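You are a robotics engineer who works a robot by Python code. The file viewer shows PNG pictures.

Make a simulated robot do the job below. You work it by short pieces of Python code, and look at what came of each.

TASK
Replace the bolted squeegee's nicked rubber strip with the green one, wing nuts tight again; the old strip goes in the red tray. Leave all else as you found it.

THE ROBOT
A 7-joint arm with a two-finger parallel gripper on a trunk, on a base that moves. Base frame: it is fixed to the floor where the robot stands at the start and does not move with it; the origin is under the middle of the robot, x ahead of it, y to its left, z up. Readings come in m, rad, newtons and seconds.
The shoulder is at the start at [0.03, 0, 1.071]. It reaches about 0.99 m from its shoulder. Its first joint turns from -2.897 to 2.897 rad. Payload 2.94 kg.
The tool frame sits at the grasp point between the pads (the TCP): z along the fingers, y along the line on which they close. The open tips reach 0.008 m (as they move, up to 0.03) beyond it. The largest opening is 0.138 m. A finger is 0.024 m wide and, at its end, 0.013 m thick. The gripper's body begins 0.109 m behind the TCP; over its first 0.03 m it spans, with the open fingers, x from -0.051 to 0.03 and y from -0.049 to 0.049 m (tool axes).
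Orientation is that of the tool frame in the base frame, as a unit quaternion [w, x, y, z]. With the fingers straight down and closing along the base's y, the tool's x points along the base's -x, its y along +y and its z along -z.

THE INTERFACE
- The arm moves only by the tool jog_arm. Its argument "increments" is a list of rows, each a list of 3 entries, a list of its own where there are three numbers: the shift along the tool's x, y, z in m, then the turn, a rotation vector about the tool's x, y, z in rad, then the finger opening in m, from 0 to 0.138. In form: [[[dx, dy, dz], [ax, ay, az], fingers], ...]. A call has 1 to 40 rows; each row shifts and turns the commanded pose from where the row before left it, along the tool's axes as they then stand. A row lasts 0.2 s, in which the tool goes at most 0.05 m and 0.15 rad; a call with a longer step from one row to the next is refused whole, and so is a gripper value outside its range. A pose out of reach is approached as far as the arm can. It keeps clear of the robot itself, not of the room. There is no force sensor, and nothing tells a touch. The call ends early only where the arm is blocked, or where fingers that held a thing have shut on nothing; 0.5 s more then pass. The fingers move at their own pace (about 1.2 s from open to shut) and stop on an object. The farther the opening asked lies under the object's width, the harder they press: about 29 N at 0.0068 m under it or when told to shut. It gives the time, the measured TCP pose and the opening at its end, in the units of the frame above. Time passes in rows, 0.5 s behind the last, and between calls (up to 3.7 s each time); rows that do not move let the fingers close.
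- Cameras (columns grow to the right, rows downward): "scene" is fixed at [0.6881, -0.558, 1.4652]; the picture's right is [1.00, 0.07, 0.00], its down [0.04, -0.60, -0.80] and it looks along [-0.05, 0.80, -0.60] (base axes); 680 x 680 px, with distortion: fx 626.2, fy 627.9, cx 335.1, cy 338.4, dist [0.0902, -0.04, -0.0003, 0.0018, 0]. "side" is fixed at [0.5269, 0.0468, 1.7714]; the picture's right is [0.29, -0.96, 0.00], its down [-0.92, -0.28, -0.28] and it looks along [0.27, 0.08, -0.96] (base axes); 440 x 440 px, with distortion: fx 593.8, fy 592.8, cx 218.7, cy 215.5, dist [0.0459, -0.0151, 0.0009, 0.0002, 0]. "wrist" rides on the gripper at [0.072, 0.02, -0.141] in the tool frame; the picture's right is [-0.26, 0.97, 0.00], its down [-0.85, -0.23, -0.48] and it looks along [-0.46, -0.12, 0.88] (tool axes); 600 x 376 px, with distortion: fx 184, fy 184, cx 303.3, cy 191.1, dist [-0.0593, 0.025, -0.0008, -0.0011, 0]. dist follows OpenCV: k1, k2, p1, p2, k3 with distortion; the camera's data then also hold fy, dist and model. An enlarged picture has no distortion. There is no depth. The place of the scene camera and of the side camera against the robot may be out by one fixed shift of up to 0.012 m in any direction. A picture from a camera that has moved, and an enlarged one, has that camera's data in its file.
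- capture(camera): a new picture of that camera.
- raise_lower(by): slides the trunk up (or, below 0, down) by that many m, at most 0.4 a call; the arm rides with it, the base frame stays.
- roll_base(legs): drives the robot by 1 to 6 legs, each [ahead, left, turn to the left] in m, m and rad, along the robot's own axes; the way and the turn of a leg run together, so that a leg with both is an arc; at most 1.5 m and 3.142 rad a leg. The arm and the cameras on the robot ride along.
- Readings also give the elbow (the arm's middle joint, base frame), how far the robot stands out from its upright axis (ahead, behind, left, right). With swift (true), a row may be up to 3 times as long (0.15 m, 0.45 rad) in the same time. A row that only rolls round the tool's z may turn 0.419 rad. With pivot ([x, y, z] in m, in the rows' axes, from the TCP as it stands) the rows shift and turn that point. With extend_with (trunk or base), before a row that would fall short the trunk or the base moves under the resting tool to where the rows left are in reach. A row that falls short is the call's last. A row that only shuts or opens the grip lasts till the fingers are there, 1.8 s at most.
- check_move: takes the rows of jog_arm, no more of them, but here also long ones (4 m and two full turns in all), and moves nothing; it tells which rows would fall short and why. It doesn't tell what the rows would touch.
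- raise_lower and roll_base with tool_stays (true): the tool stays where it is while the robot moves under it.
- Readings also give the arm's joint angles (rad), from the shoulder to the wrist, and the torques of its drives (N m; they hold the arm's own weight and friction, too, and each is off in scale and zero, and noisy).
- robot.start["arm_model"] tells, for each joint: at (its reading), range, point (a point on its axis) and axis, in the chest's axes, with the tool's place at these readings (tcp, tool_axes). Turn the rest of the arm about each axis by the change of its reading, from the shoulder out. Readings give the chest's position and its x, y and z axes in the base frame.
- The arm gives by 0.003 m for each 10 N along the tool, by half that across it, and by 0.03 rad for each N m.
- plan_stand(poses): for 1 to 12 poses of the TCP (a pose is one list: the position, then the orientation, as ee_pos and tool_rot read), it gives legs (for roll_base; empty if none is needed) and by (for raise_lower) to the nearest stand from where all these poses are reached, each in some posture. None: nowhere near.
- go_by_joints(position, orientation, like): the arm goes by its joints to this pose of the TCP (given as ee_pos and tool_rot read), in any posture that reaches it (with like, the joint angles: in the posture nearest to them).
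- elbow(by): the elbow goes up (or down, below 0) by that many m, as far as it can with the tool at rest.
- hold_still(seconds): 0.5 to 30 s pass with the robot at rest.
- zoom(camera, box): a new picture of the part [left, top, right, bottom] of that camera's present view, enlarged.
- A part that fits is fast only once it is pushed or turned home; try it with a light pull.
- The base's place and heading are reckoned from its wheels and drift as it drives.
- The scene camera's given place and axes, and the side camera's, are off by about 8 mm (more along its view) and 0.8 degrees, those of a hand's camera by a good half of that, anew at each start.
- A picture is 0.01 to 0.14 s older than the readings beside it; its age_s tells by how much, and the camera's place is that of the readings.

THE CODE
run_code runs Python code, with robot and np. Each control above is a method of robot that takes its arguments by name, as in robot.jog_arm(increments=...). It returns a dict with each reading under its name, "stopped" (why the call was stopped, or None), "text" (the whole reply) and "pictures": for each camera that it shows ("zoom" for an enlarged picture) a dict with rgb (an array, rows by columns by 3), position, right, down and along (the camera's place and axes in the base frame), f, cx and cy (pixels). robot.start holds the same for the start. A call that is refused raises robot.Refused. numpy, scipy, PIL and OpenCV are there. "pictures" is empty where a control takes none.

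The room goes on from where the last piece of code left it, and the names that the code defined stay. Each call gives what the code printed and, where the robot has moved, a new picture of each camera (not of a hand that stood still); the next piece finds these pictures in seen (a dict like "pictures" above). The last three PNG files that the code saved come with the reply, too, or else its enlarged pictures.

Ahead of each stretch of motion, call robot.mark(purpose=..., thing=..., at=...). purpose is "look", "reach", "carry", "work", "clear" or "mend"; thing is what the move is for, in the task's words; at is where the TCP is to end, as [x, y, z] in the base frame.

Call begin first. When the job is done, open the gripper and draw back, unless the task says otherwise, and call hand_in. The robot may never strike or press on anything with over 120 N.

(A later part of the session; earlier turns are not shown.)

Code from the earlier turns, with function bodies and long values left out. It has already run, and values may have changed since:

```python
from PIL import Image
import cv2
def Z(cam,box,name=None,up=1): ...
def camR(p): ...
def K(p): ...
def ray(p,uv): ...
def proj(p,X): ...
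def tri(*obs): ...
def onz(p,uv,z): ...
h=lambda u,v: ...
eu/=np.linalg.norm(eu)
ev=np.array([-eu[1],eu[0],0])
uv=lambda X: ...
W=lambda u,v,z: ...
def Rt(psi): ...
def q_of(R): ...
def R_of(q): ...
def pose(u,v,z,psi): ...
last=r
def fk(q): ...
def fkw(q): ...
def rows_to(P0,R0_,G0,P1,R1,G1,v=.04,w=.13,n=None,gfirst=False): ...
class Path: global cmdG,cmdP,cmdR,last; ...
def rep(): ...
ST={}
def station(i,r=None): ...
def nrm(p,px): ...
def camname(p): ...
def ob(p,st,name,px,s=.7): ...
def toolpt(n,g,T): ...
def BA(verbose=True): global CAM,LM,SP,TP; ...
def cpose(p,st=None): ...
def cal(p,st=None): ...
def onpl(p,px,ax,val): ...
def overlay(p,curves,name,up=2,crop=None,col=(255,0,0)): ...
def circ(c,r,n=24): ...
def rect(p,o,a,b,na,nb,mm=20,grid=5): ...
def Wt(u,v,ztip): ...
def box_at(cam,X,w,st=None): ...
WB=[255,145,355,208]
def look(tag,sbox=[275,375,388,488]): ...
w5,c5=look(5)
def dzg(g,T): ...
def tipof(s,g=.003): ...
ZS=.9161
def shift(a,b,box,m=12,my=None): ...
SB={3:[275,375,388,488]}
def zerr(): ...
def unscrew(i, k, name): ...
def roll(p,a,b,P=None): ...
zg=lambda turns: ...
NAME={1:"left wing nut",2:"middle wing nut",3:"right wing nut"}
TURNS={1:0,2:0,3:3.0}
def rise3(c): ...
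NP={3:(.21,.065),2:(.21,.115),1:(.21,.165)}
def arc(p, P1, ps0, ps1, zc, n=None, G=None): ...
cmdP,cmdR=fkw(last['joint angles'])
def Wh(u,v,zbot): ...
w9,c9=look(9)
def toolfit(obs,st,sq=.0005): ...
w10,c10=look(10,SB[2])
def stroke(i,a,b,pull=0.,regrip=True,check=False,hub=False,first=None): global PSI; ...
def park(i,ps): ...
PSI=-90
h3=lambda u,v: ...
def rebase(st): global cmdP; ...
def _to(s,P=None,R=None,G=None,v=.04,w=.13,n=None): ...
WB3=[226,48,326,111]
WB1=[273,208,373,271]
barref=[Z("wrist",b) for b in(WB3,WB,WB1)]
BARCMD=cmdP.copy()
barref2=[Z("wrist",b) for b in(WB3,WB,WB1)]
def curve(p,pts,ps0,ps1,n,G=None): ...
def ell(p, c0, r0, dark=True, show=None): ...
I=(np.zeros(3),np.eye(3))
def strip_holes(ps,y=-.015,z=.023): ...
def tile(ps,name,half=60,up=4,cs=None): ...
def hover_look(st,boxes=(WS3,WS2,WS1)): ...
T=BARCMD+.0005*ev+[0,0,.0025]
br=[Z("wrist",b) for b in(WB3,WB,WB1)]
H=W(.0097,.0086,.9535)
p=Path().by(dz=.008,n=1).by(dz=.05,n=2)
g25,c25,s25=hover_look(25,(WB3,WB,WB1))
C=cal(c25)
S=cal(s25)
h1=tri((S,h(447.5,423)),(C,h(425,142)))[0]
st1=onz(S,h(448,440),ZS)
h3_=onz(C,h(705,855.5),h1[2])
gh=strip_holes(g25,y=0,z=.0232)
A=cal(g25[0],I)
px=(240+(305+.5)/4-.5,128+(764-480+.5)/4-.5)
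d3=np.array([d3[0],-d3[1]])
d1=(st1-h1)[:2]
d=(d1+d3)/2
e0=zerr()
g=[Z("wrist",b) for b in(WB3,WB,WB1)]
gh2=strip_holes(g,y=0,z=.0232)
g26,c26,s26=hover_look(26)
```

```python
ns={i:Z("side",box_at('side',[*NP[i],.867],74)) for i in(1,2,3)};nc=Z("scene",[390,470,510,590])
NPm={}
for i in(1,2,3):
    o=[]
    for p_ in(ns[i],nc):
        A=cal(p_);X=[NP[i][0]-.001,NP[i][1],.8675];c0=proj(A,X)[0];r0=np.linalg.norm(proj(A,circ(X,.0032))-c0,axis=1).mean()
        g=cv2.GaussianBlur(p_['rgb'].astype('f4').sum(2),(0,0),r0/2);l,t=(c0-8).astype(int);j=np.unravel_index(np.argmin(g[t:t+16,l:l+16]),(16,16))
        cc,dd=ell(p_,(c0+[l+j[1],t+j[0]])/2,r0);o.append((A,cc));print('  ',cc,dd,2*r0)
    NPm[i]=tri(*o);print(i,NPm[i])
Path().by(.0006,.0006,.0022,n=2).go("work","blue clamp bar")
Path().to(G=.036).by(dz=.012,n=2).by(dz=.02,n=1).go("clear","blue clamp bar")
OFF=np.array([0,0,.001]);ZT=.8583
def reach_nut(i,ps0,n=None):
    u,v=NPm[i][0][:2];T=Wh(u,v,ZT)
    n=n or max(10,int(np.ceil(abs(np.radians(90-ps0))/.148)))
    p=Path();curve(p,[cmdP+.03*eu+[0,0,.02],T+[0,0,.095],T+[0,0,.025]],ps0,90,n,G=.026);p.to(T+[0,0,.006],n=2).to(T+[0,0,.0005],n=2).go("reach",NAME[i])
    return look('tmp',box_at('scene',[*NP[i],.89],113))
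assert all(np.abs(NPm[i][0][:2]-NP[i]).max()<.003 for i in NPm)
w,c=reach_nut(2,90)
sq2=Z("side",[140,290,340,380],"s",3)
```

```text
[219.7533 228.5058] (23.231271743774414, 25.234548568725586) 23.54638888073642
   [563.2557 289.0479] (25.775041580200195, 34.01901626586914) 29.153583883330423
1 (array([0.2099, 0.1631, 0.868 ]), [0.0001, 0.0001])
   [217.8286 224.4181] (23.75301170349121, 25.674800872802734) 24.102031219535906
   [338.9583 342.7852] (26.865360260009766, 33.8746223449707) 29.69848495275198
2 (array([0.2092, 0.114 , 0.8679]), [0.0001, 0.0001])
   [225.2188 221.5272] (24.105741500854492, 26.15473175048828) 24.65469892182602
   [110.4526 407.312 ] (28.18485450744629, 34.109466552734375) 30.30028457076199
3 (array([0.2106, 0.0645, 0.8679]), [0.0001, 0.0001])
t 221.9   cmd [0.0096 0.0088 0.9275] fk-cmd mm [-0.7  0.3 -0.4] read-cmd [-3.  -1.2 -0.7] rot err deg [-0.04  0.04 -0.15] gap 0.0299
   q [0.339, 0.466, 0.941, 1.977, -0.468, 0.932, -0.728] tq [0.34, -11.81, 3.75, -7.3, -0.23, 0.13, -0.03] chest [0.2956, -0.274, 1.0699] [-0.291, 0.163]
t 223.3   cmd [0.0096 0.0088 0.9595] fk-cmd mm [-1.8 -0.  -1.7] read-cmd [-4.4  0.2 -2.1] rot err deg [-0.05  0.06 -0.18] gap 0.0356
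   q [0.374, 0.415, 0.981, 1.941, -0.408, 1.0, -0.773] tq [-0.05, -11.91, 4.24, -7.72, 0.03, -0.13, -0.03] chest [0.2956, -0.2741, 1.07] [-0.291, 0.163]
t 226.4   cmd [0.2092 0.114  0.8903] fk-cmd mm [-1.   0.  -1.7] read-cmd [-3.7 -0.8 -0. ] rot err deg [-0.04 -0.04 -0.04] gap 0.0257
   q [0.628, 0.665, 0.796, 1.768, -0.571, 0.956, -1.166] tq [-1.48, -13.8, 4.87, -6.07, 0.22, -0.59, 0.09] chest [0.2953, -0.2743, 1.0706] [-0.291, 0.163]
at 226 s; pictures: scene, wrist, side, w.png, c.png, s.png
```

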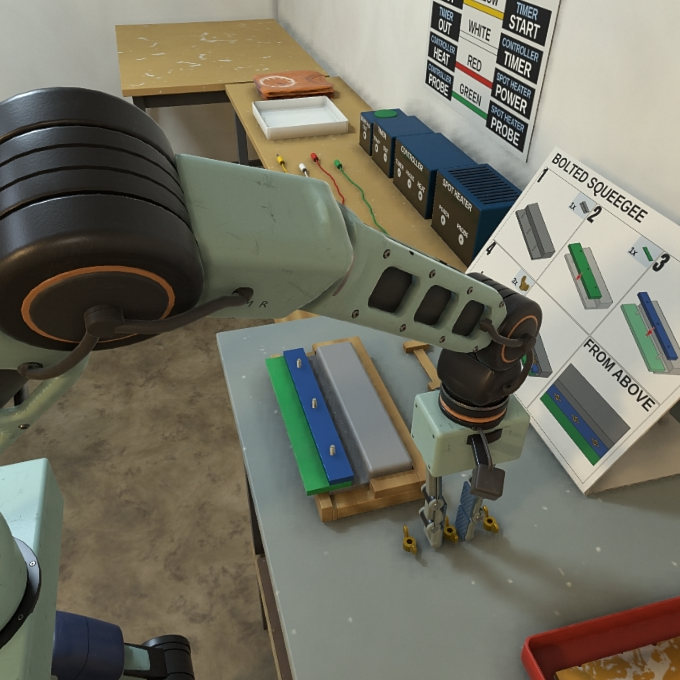

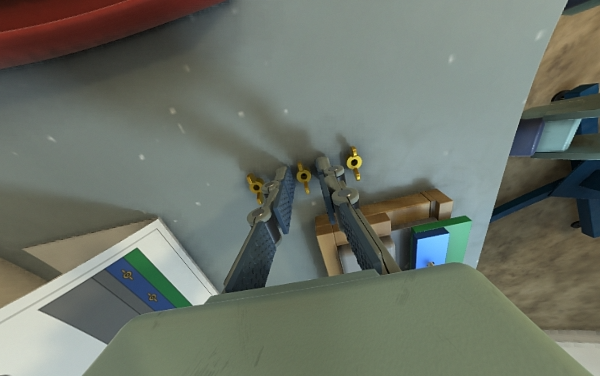

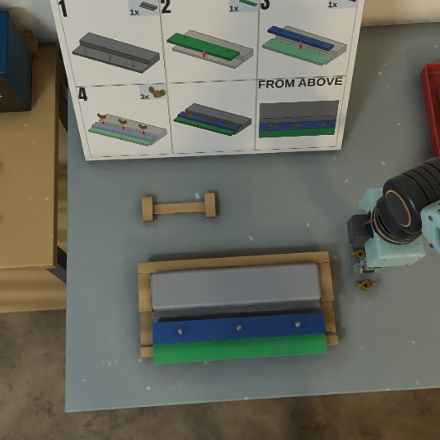

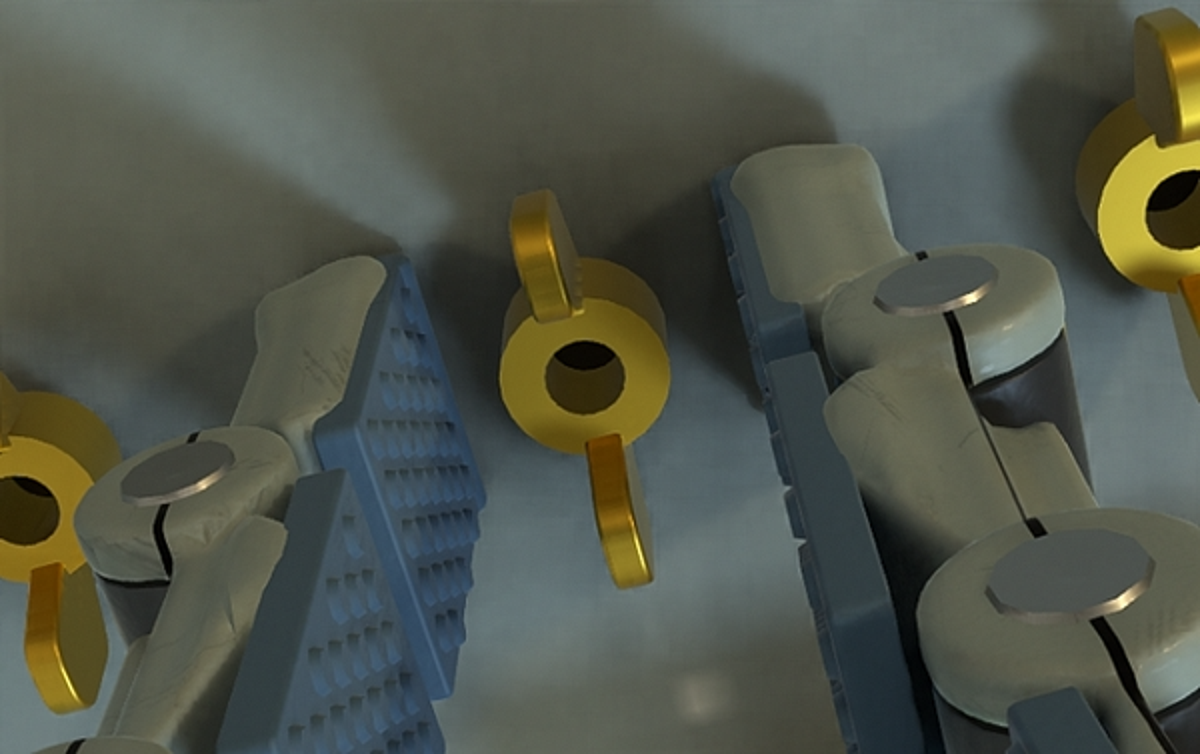

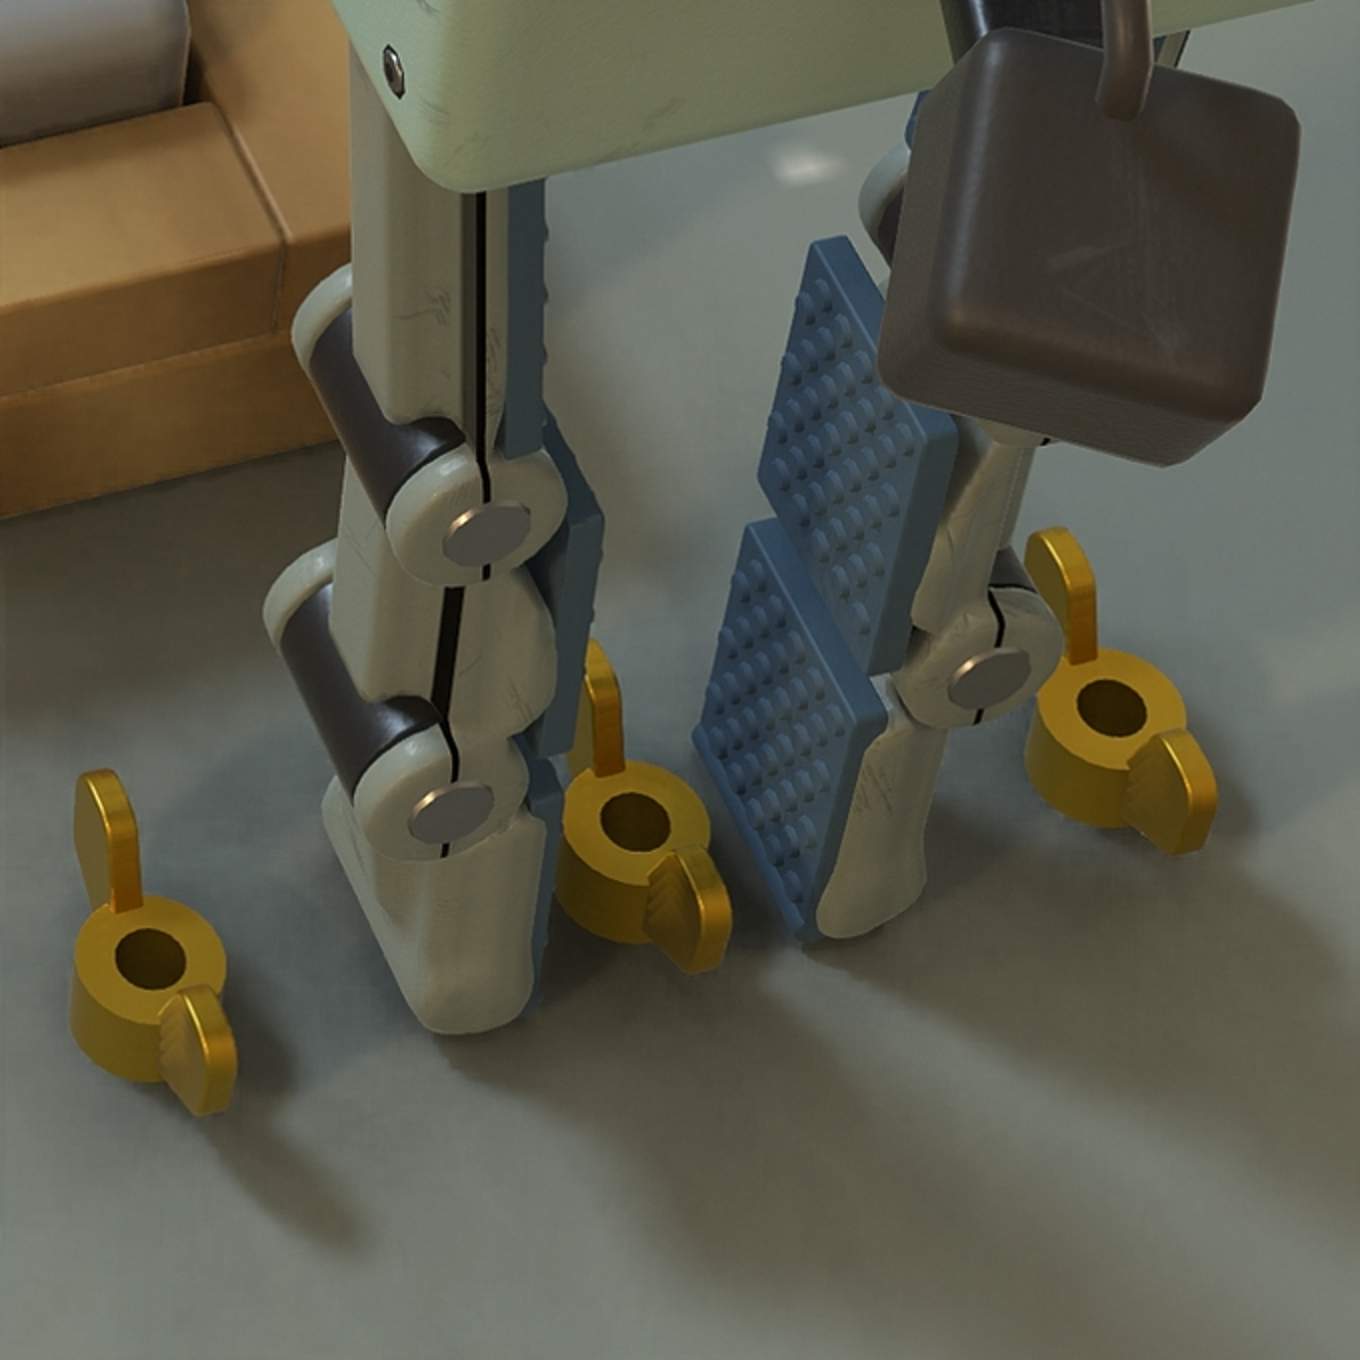

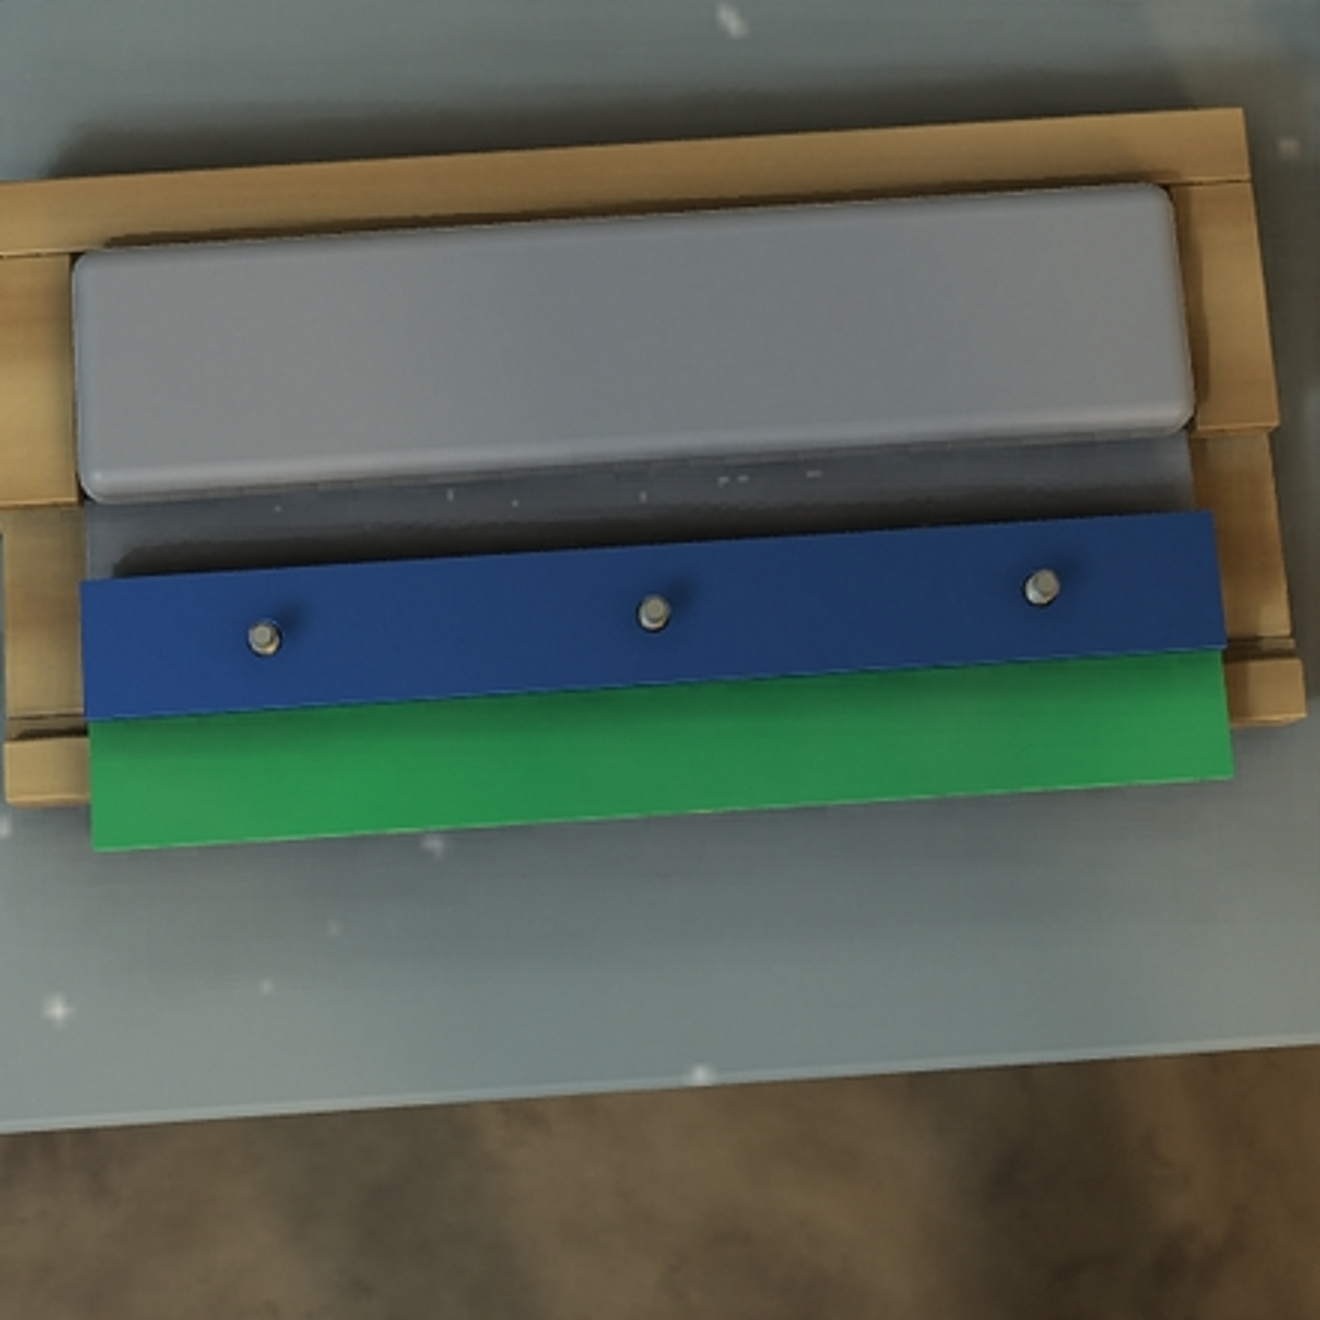

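```python
for i in(1,2,3): LM['nut%d'%i]=NPm[i][0]
toolfit([(w,'nut2',h(584.5,377)),(c,('A',1,1),h(453,813)),(c,('A',1,-1),h(989,678)),(c,('B',1,1),h(486,533))],'tmp')
print('nut in tool',SP['tmp'][1].T@(LM['nut2']-SP['tmp'][0]),onpl(cal(w,I),h(584.5,377),2,.021))
print('nut by scene+wrist',tri((cal(c),h(635.5,822)),(cal(w,'tmp'),h(584.5,377))))
for px in[(264,634),(654.5,608.5),(1045,583)]: print(onz(cal(sq2),h3(*px),ZS))
```

```text
cost 6.0 tcp [0.2086 0.1133 0.8901] tcp-cmd mm [-0.5286 -0.6809 -0.2308] tip-cmd [-0.4582 -0.6662] squeegee shift [0. 0.] z axis [ 0.0026  0.0005 -1.    ]
nut in tool [ 0.0005 -0.0007  0.0222] [ 0.0009 -0.0007  0.021 ]
nut by scene+wrist (array([0.2091, 0.1141, 0.8678]), [0.0, 0.0])
[-0.0745  0.0087  0.9161]
[0.0096 0.0088 0.9161]
[0.0942 0.0089 0.9161]
at 226 s; pictures: none, as the robot has not moved
```

```python
SX={1:(-.0747,.0086),2:(.0097,.0087),3:(.0944,.0088)}
def fetch_nut(i,d,ps):
    Path().by(*d,G=.02).to(G=.008).go("reach",NAME[i])
    assert .0125<last['finger_gap']<.015
    H=Wh(*SX[i],ZS+.004)
    p=Path().by(dz=.008,n=1).by(dz=.04,n=1)
    n=max(11,int(np.linalg.norm(H-cmdP)/.022))
    curve(p,[cmdP+[0,0,.10],H+[0,0,.03]+.04*eu,H+[0,0,.008]],90,ps,n);p.to(H,n=3).go("carry",NAME[i])
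    return look('tmp',SB[i])
OFF=np.array([0,0,.001])
w,c=fetch_nut(2,(.0005,.0007,.0003),100)
```

```text
t 227.5   cmd [0.2097 0.1147 0.8906] fk-cmd mm [-0.7 -0.3 -2.4] read-cmd [-4.8 -0.6 -1.1] rot err deg [-0.13 -0.07 -0.15] gap 0.0139
   q [0.627, 0.667, 0.794, 1.765, -0.571, 0.958, -1.166] tq [-0.6, -15.92, 4.89, -6.87, -0.03, -0.1, 0.0] chest [0.2957, -0.2741, 1.0705] [-0.291, 0.163]
t 231.1   cmd [0.0097 0.0087 0.9516] fk-cmd mm [-1.9 -0.2 -1.2] read-cmd [-3.7  0.  -1.8] rot err deg [0.16 0.14 0.05] gap 0.0139
   q [0.394, 0.44, 1.011, 1.955, -0.447, 0.986, -0.918] tq [-0.57, -11.94, 3.93, -7.19, -0.13, -0.24, 0.03] chest [0.2955, -0.274, 1.0701] [-0.291, 0.163]
at 231 s; pictures: scene, wrist, side, w.png, c.png
```

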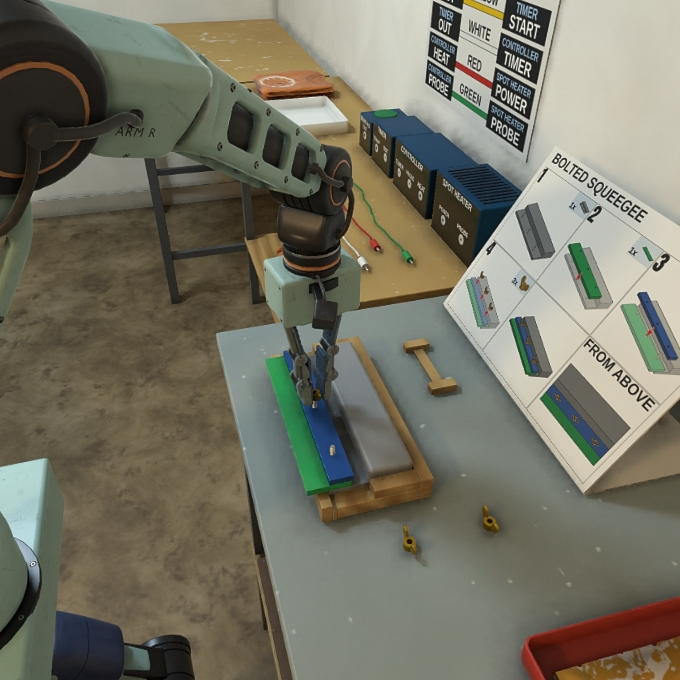

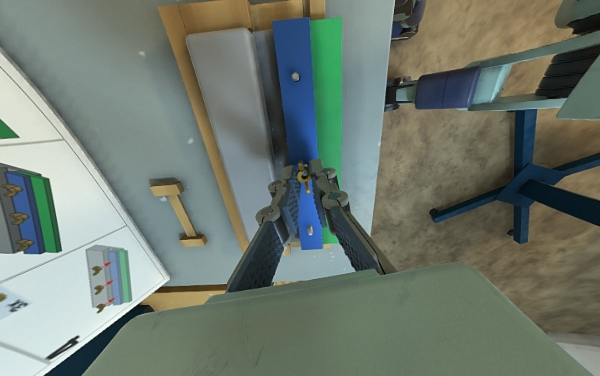

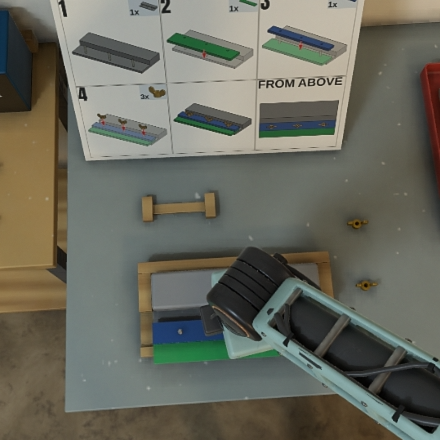

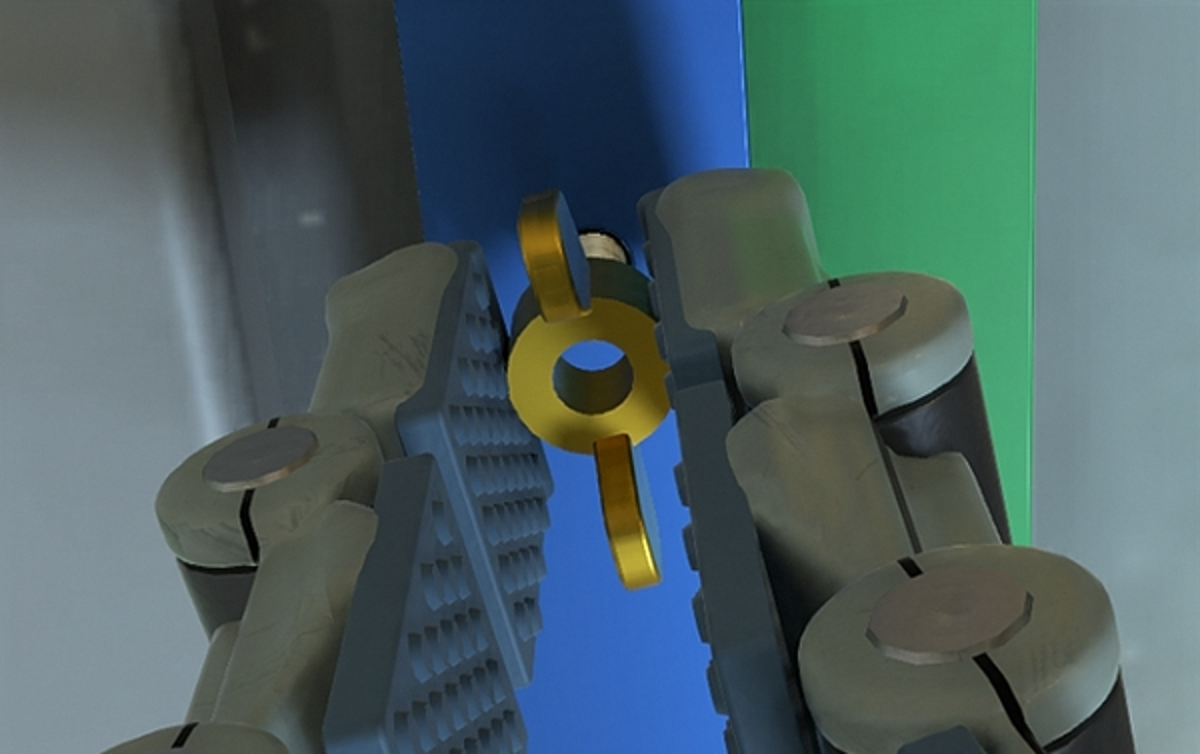

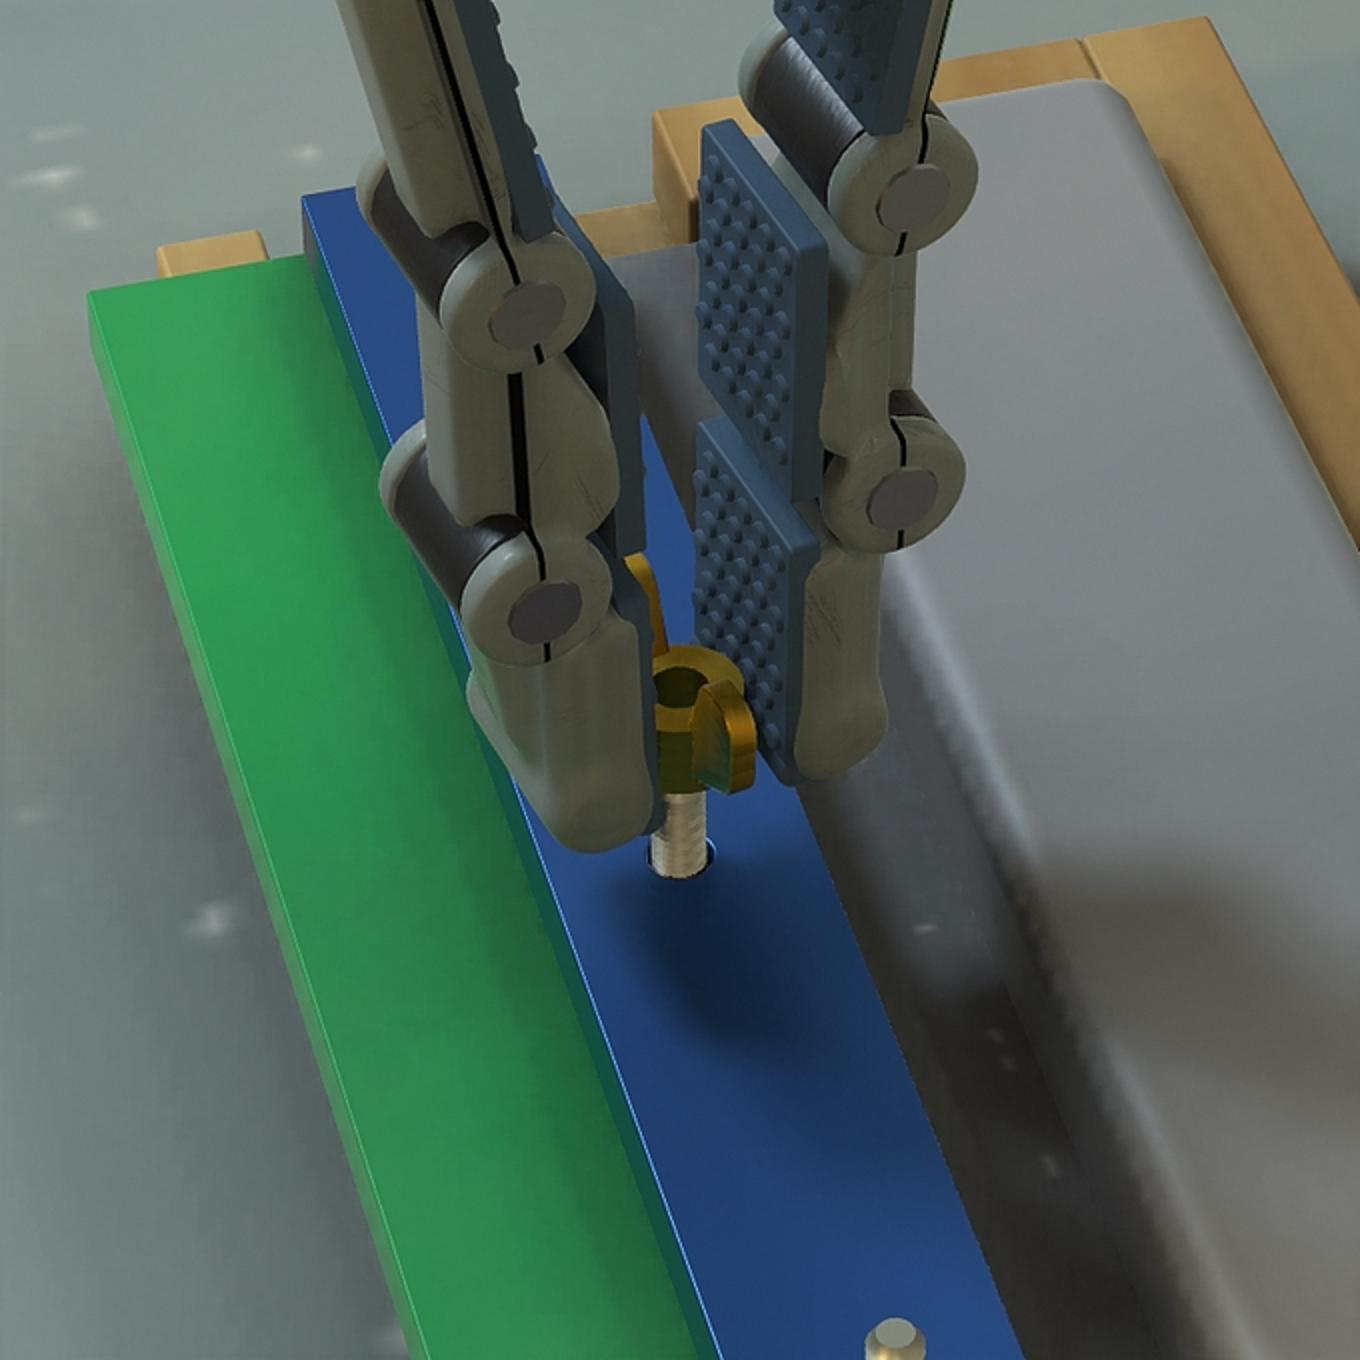

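```python
for i in(1,2,3): LM['stud%d'%i]=np.array([*SX[i],ZS])
def see_stud(i,st):
    Sx=(ST[st]['P'],ST[st]['R']);X=LM['stud%d'%i];p_=Z("wrist",box_at('wrist',X,100,Sx));A=cal(p_,Sx)
    c0=proj(A,X)[0];return p_,c0
def crop(p_,c0,half=50,up=5):
    l,t=(np.array(c0)-half).astype(int);print('crop origin',l,t);return cv2.resize(p_['rgb'][t:t+2*half,l:l+2*half],None,fx=up,fy=up,interpolation=cv2.INTER_CUBIC)
pa,ca_=see_stud(3,'tmp');pb,cb_=see_stud(1,'tmp')
Image.fromarray(np.hstack([crop(pa,ca_),crop(pb,cb_),crop(c,h(679,720))])).save('a.png')
```

```text
crop origin 251 138
crop origin 249 132
crop origin 289 309
at 231 s; pictures: a.png
```

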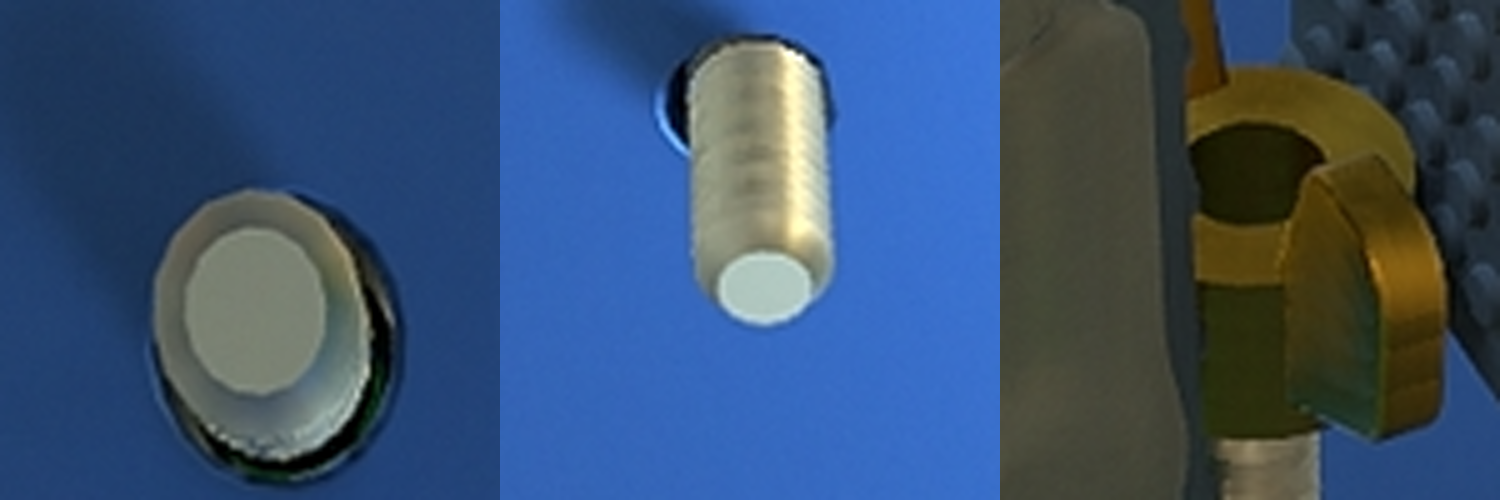

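```python
cp=lambda o,x,y:(o[0]+(x+.5)/5-.5,o[1]+(y+.5)/5-.5)
toolfit([(pa,'stud3',cp((251,138),255,311)),(pb,'stud1',cp((249,132),265,289)),(c,'stud3',h(895,1333)),
 (c,('A',1,1),h(546,612)),(c,('A',1,-1),h(903,497)),(c,('B',1,1),h(527,315)),(c,('B',1,-1),h(912,199))],'tmp',sq=.0003)
X=tri((cal(c),cp((289,309),255,173)),(cal(w,'tmp'),h(593,377)));print(X,(LM['stud2']-X[0])*1e3,SP['tmp'][1].T@(X[0]-SP['tmp'][0]))
```

```text
cost 9.6 tcp [0.0088 0.0088 0.95  ] tcp-cmd mm [-0.8785  0.1306 -1.6131] tip-cmd [-0.8871  0.1436] squeegee shift [-0.2575  0.1365] z axis [-0.0003  0.0005 -1.    ]
(array([0.0093, 0.009 , 0.9286]), [0.0, 0.0]) [  0.3598  -0.3316 -12.4605] [ 0.0006 -0.0001  0.0214]
at 231 s; pictures: none, as the robot has not moved
```

```python
wa=w
Path().by(.0002,-.0002,-.0025,n=1).by(dz=-.004,n=4).by(dz=-.006,n=4).go("work",NAME[2])
w,c=look('tmp',SB[2]);print(shift(wa['rgb'],w['rgb'],(295,215,335,298)))
```

```text
t 233.1   cmd [0.0099 0.0085 0.9391] fk-cmd mm [-0.6  0.  -0.3] read-cmd [-3.6 -2.  -1. ] rot err deg [ 0.19  0.04 -0.11] gap 0.0139
   q [0.379, 0.456, 0.991, 1.97, -0.468, 0.96, -0.901] tq [-0.77, -11.2, 3.51, -6.06, -0.17, -0.34, 0.04] chest [0.2955, -0.2742, 1.0701] [-0.291, 0.163]
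(array([-0.25,  0.  ]), 1.0)
at 233 s; pictures: scene, wrist, side, w.png, c.png
```

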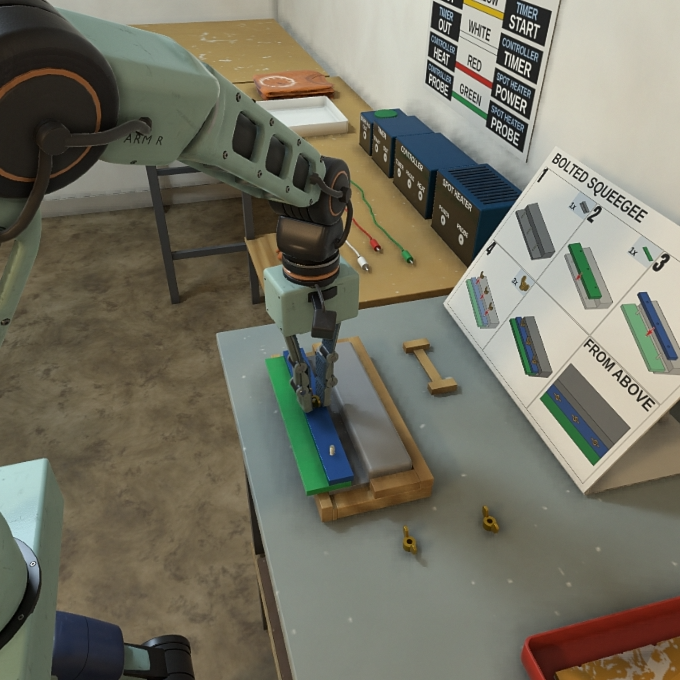

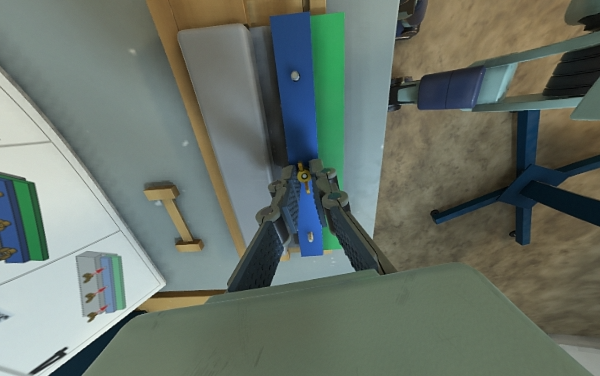

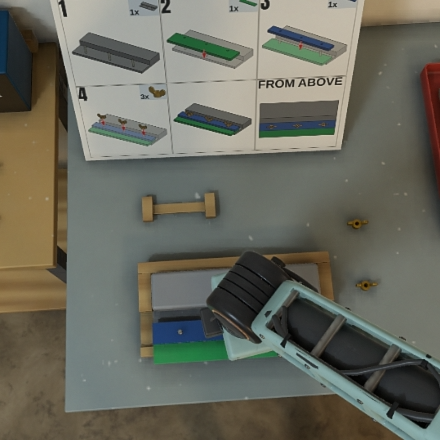

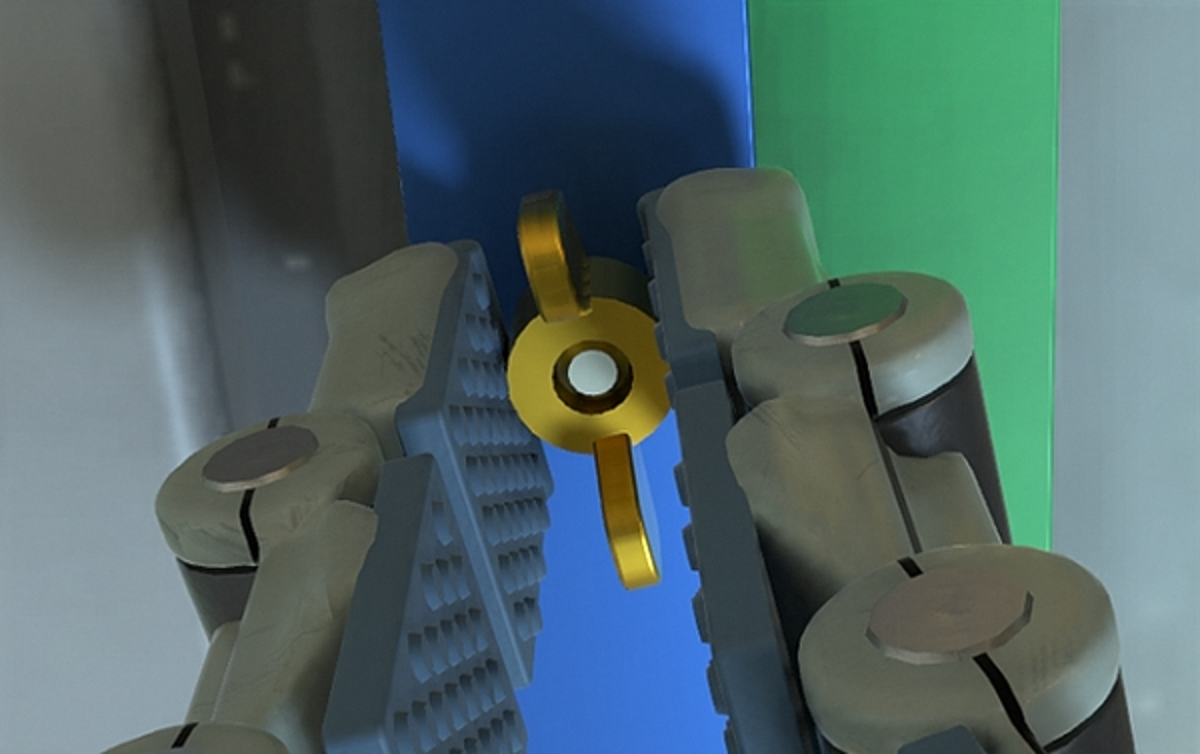

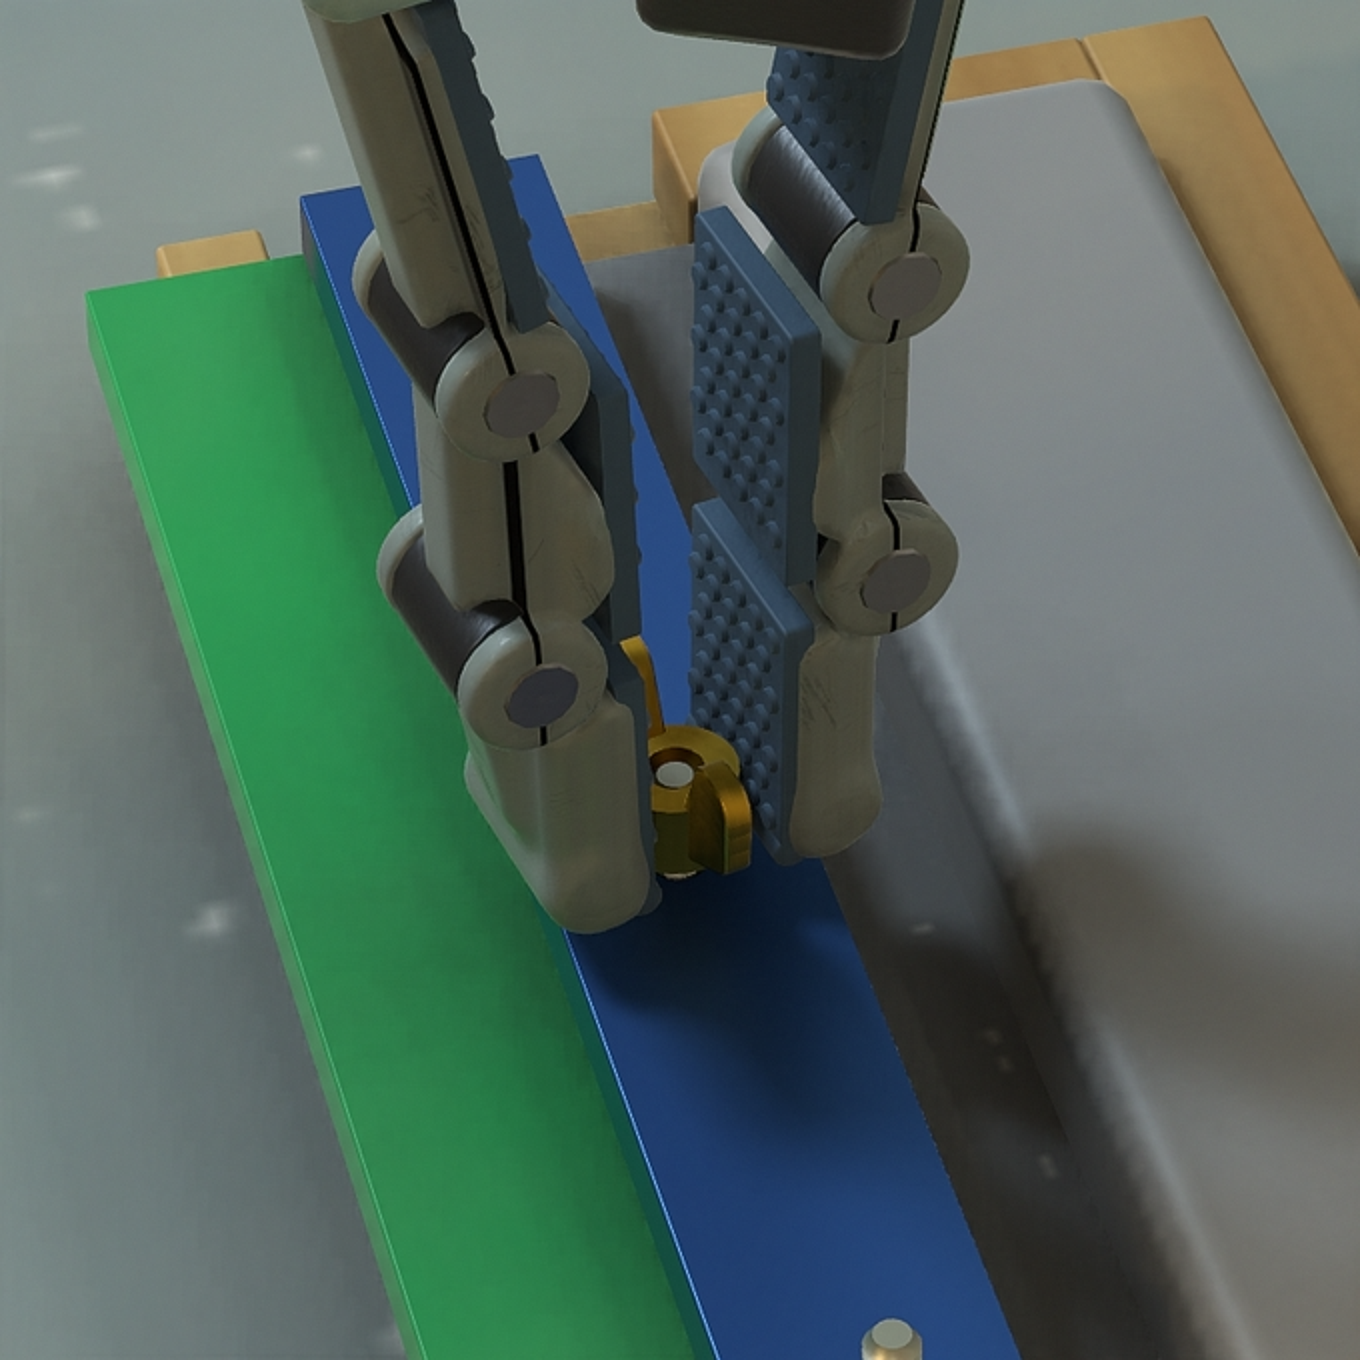

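```python
def nut_rise(w):
    # height of the nut over its seat, from the stud's tip against the hub's top face in the hand camera
    A=cal(w,I);g=w['rgb'].astype('f4');m=(g[...,2]>.8*g[...,0])&(g.sum(2)>380);m[:160]=0;m[215:]=0;m[:,:275]=0;m[:,320:]=0
    dt=cv2.distanceTransform(m.astype('u1'),cv2.DIST_L2,5);j=np.unravel_index(np.argmax(dt),dt.shape)
    cs,ds=ell(w,(j[1],j[0]),12,dark=False)
    yel=dict(w);yv=np.clip((g[...,0]-g[...,2])*1.5,0,255);yel['rgb']=np.repeat((255-yv)[...,None],3,2)
    ch,dh=ell(yel,cs,40.5);print('stud',cs,np.round(ds,1),'hub',ch,np.round(dh,1))
    return 3+(ch[1]-cs[1])/2.35
print(nut_rise(w),nut_rise(w9),nut_rise(w10),nut_rise(w5))
def start_thread(i,a,b,e,d=(0,0)):
    global PSI
    p=Path();e=np.array([e,0,0]);C=p.P+p.R@e+d[0]*eu+d[1]*ev
    angs=[a-8,a-20]+list(np.linspace(a-20,b,int(np.ceil((a-20-b)/21))+1)[1:])
    for x in angs: p.to(C-Rt(x)@e+[0,0,(x-a)/360*.001],Rt(x),n=1)
    p.go("work",NAME[i]);PSI=b;TURNS[i]=4-(a-b)/360;return uv(C)
Cc=start_thread(2,100,-136,.0006,(0,.0002));print(Cc)
w,c=look('tmp',SB[2]);print(TURNS[2],nut_rise(w))
```

```text
stud [295.9155 185.8598] [22.5 24.9] hub [294.6484 186.9525] [78.  82.6]
stud [297.5872 187.5139] [22.3 24.3] hub [297.7126 188.3292] [77.5 84. ]
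stud [282.6572 161.8218] [21.4 24.7] hub [299.4949 166.7751] [75.6 81.1]
stud [6.2743 4.1636] [19.7 24.4] hub [6.2743 4.1636] [57.7 57.7]
3.465016466505984 3.3469459046708776 5.107777696974734 3.0
t 236.1   cmd [0.0109 0.0084 0.9384] fk-cmd mm [-1.3 -0.9 -0.7] read-cmd [-4.4 -1.2 -0.4] rot err deg [ 0.22  0.1  -0.21] gap 0.0139
   q [-0.321, 0.288, 0.127, 1.976, -0.047, 0.876, 2.85] tq [-0.47, -13.2, 0.76, -6.97, -0.13, -0.48, 0.08] chest [0.2955, -0.2742, 1.0706] [-0.291, 0.163]
[0.0105 0.0088 0.9391]
stud [4.5209 4.7964] [18.4 23.4] hub [4.5209 4.7964] [57.7 57.7]
3.3444444444444446 3.0
at 236 s; pictures: scene, wrist, side, w.png, c.png
```

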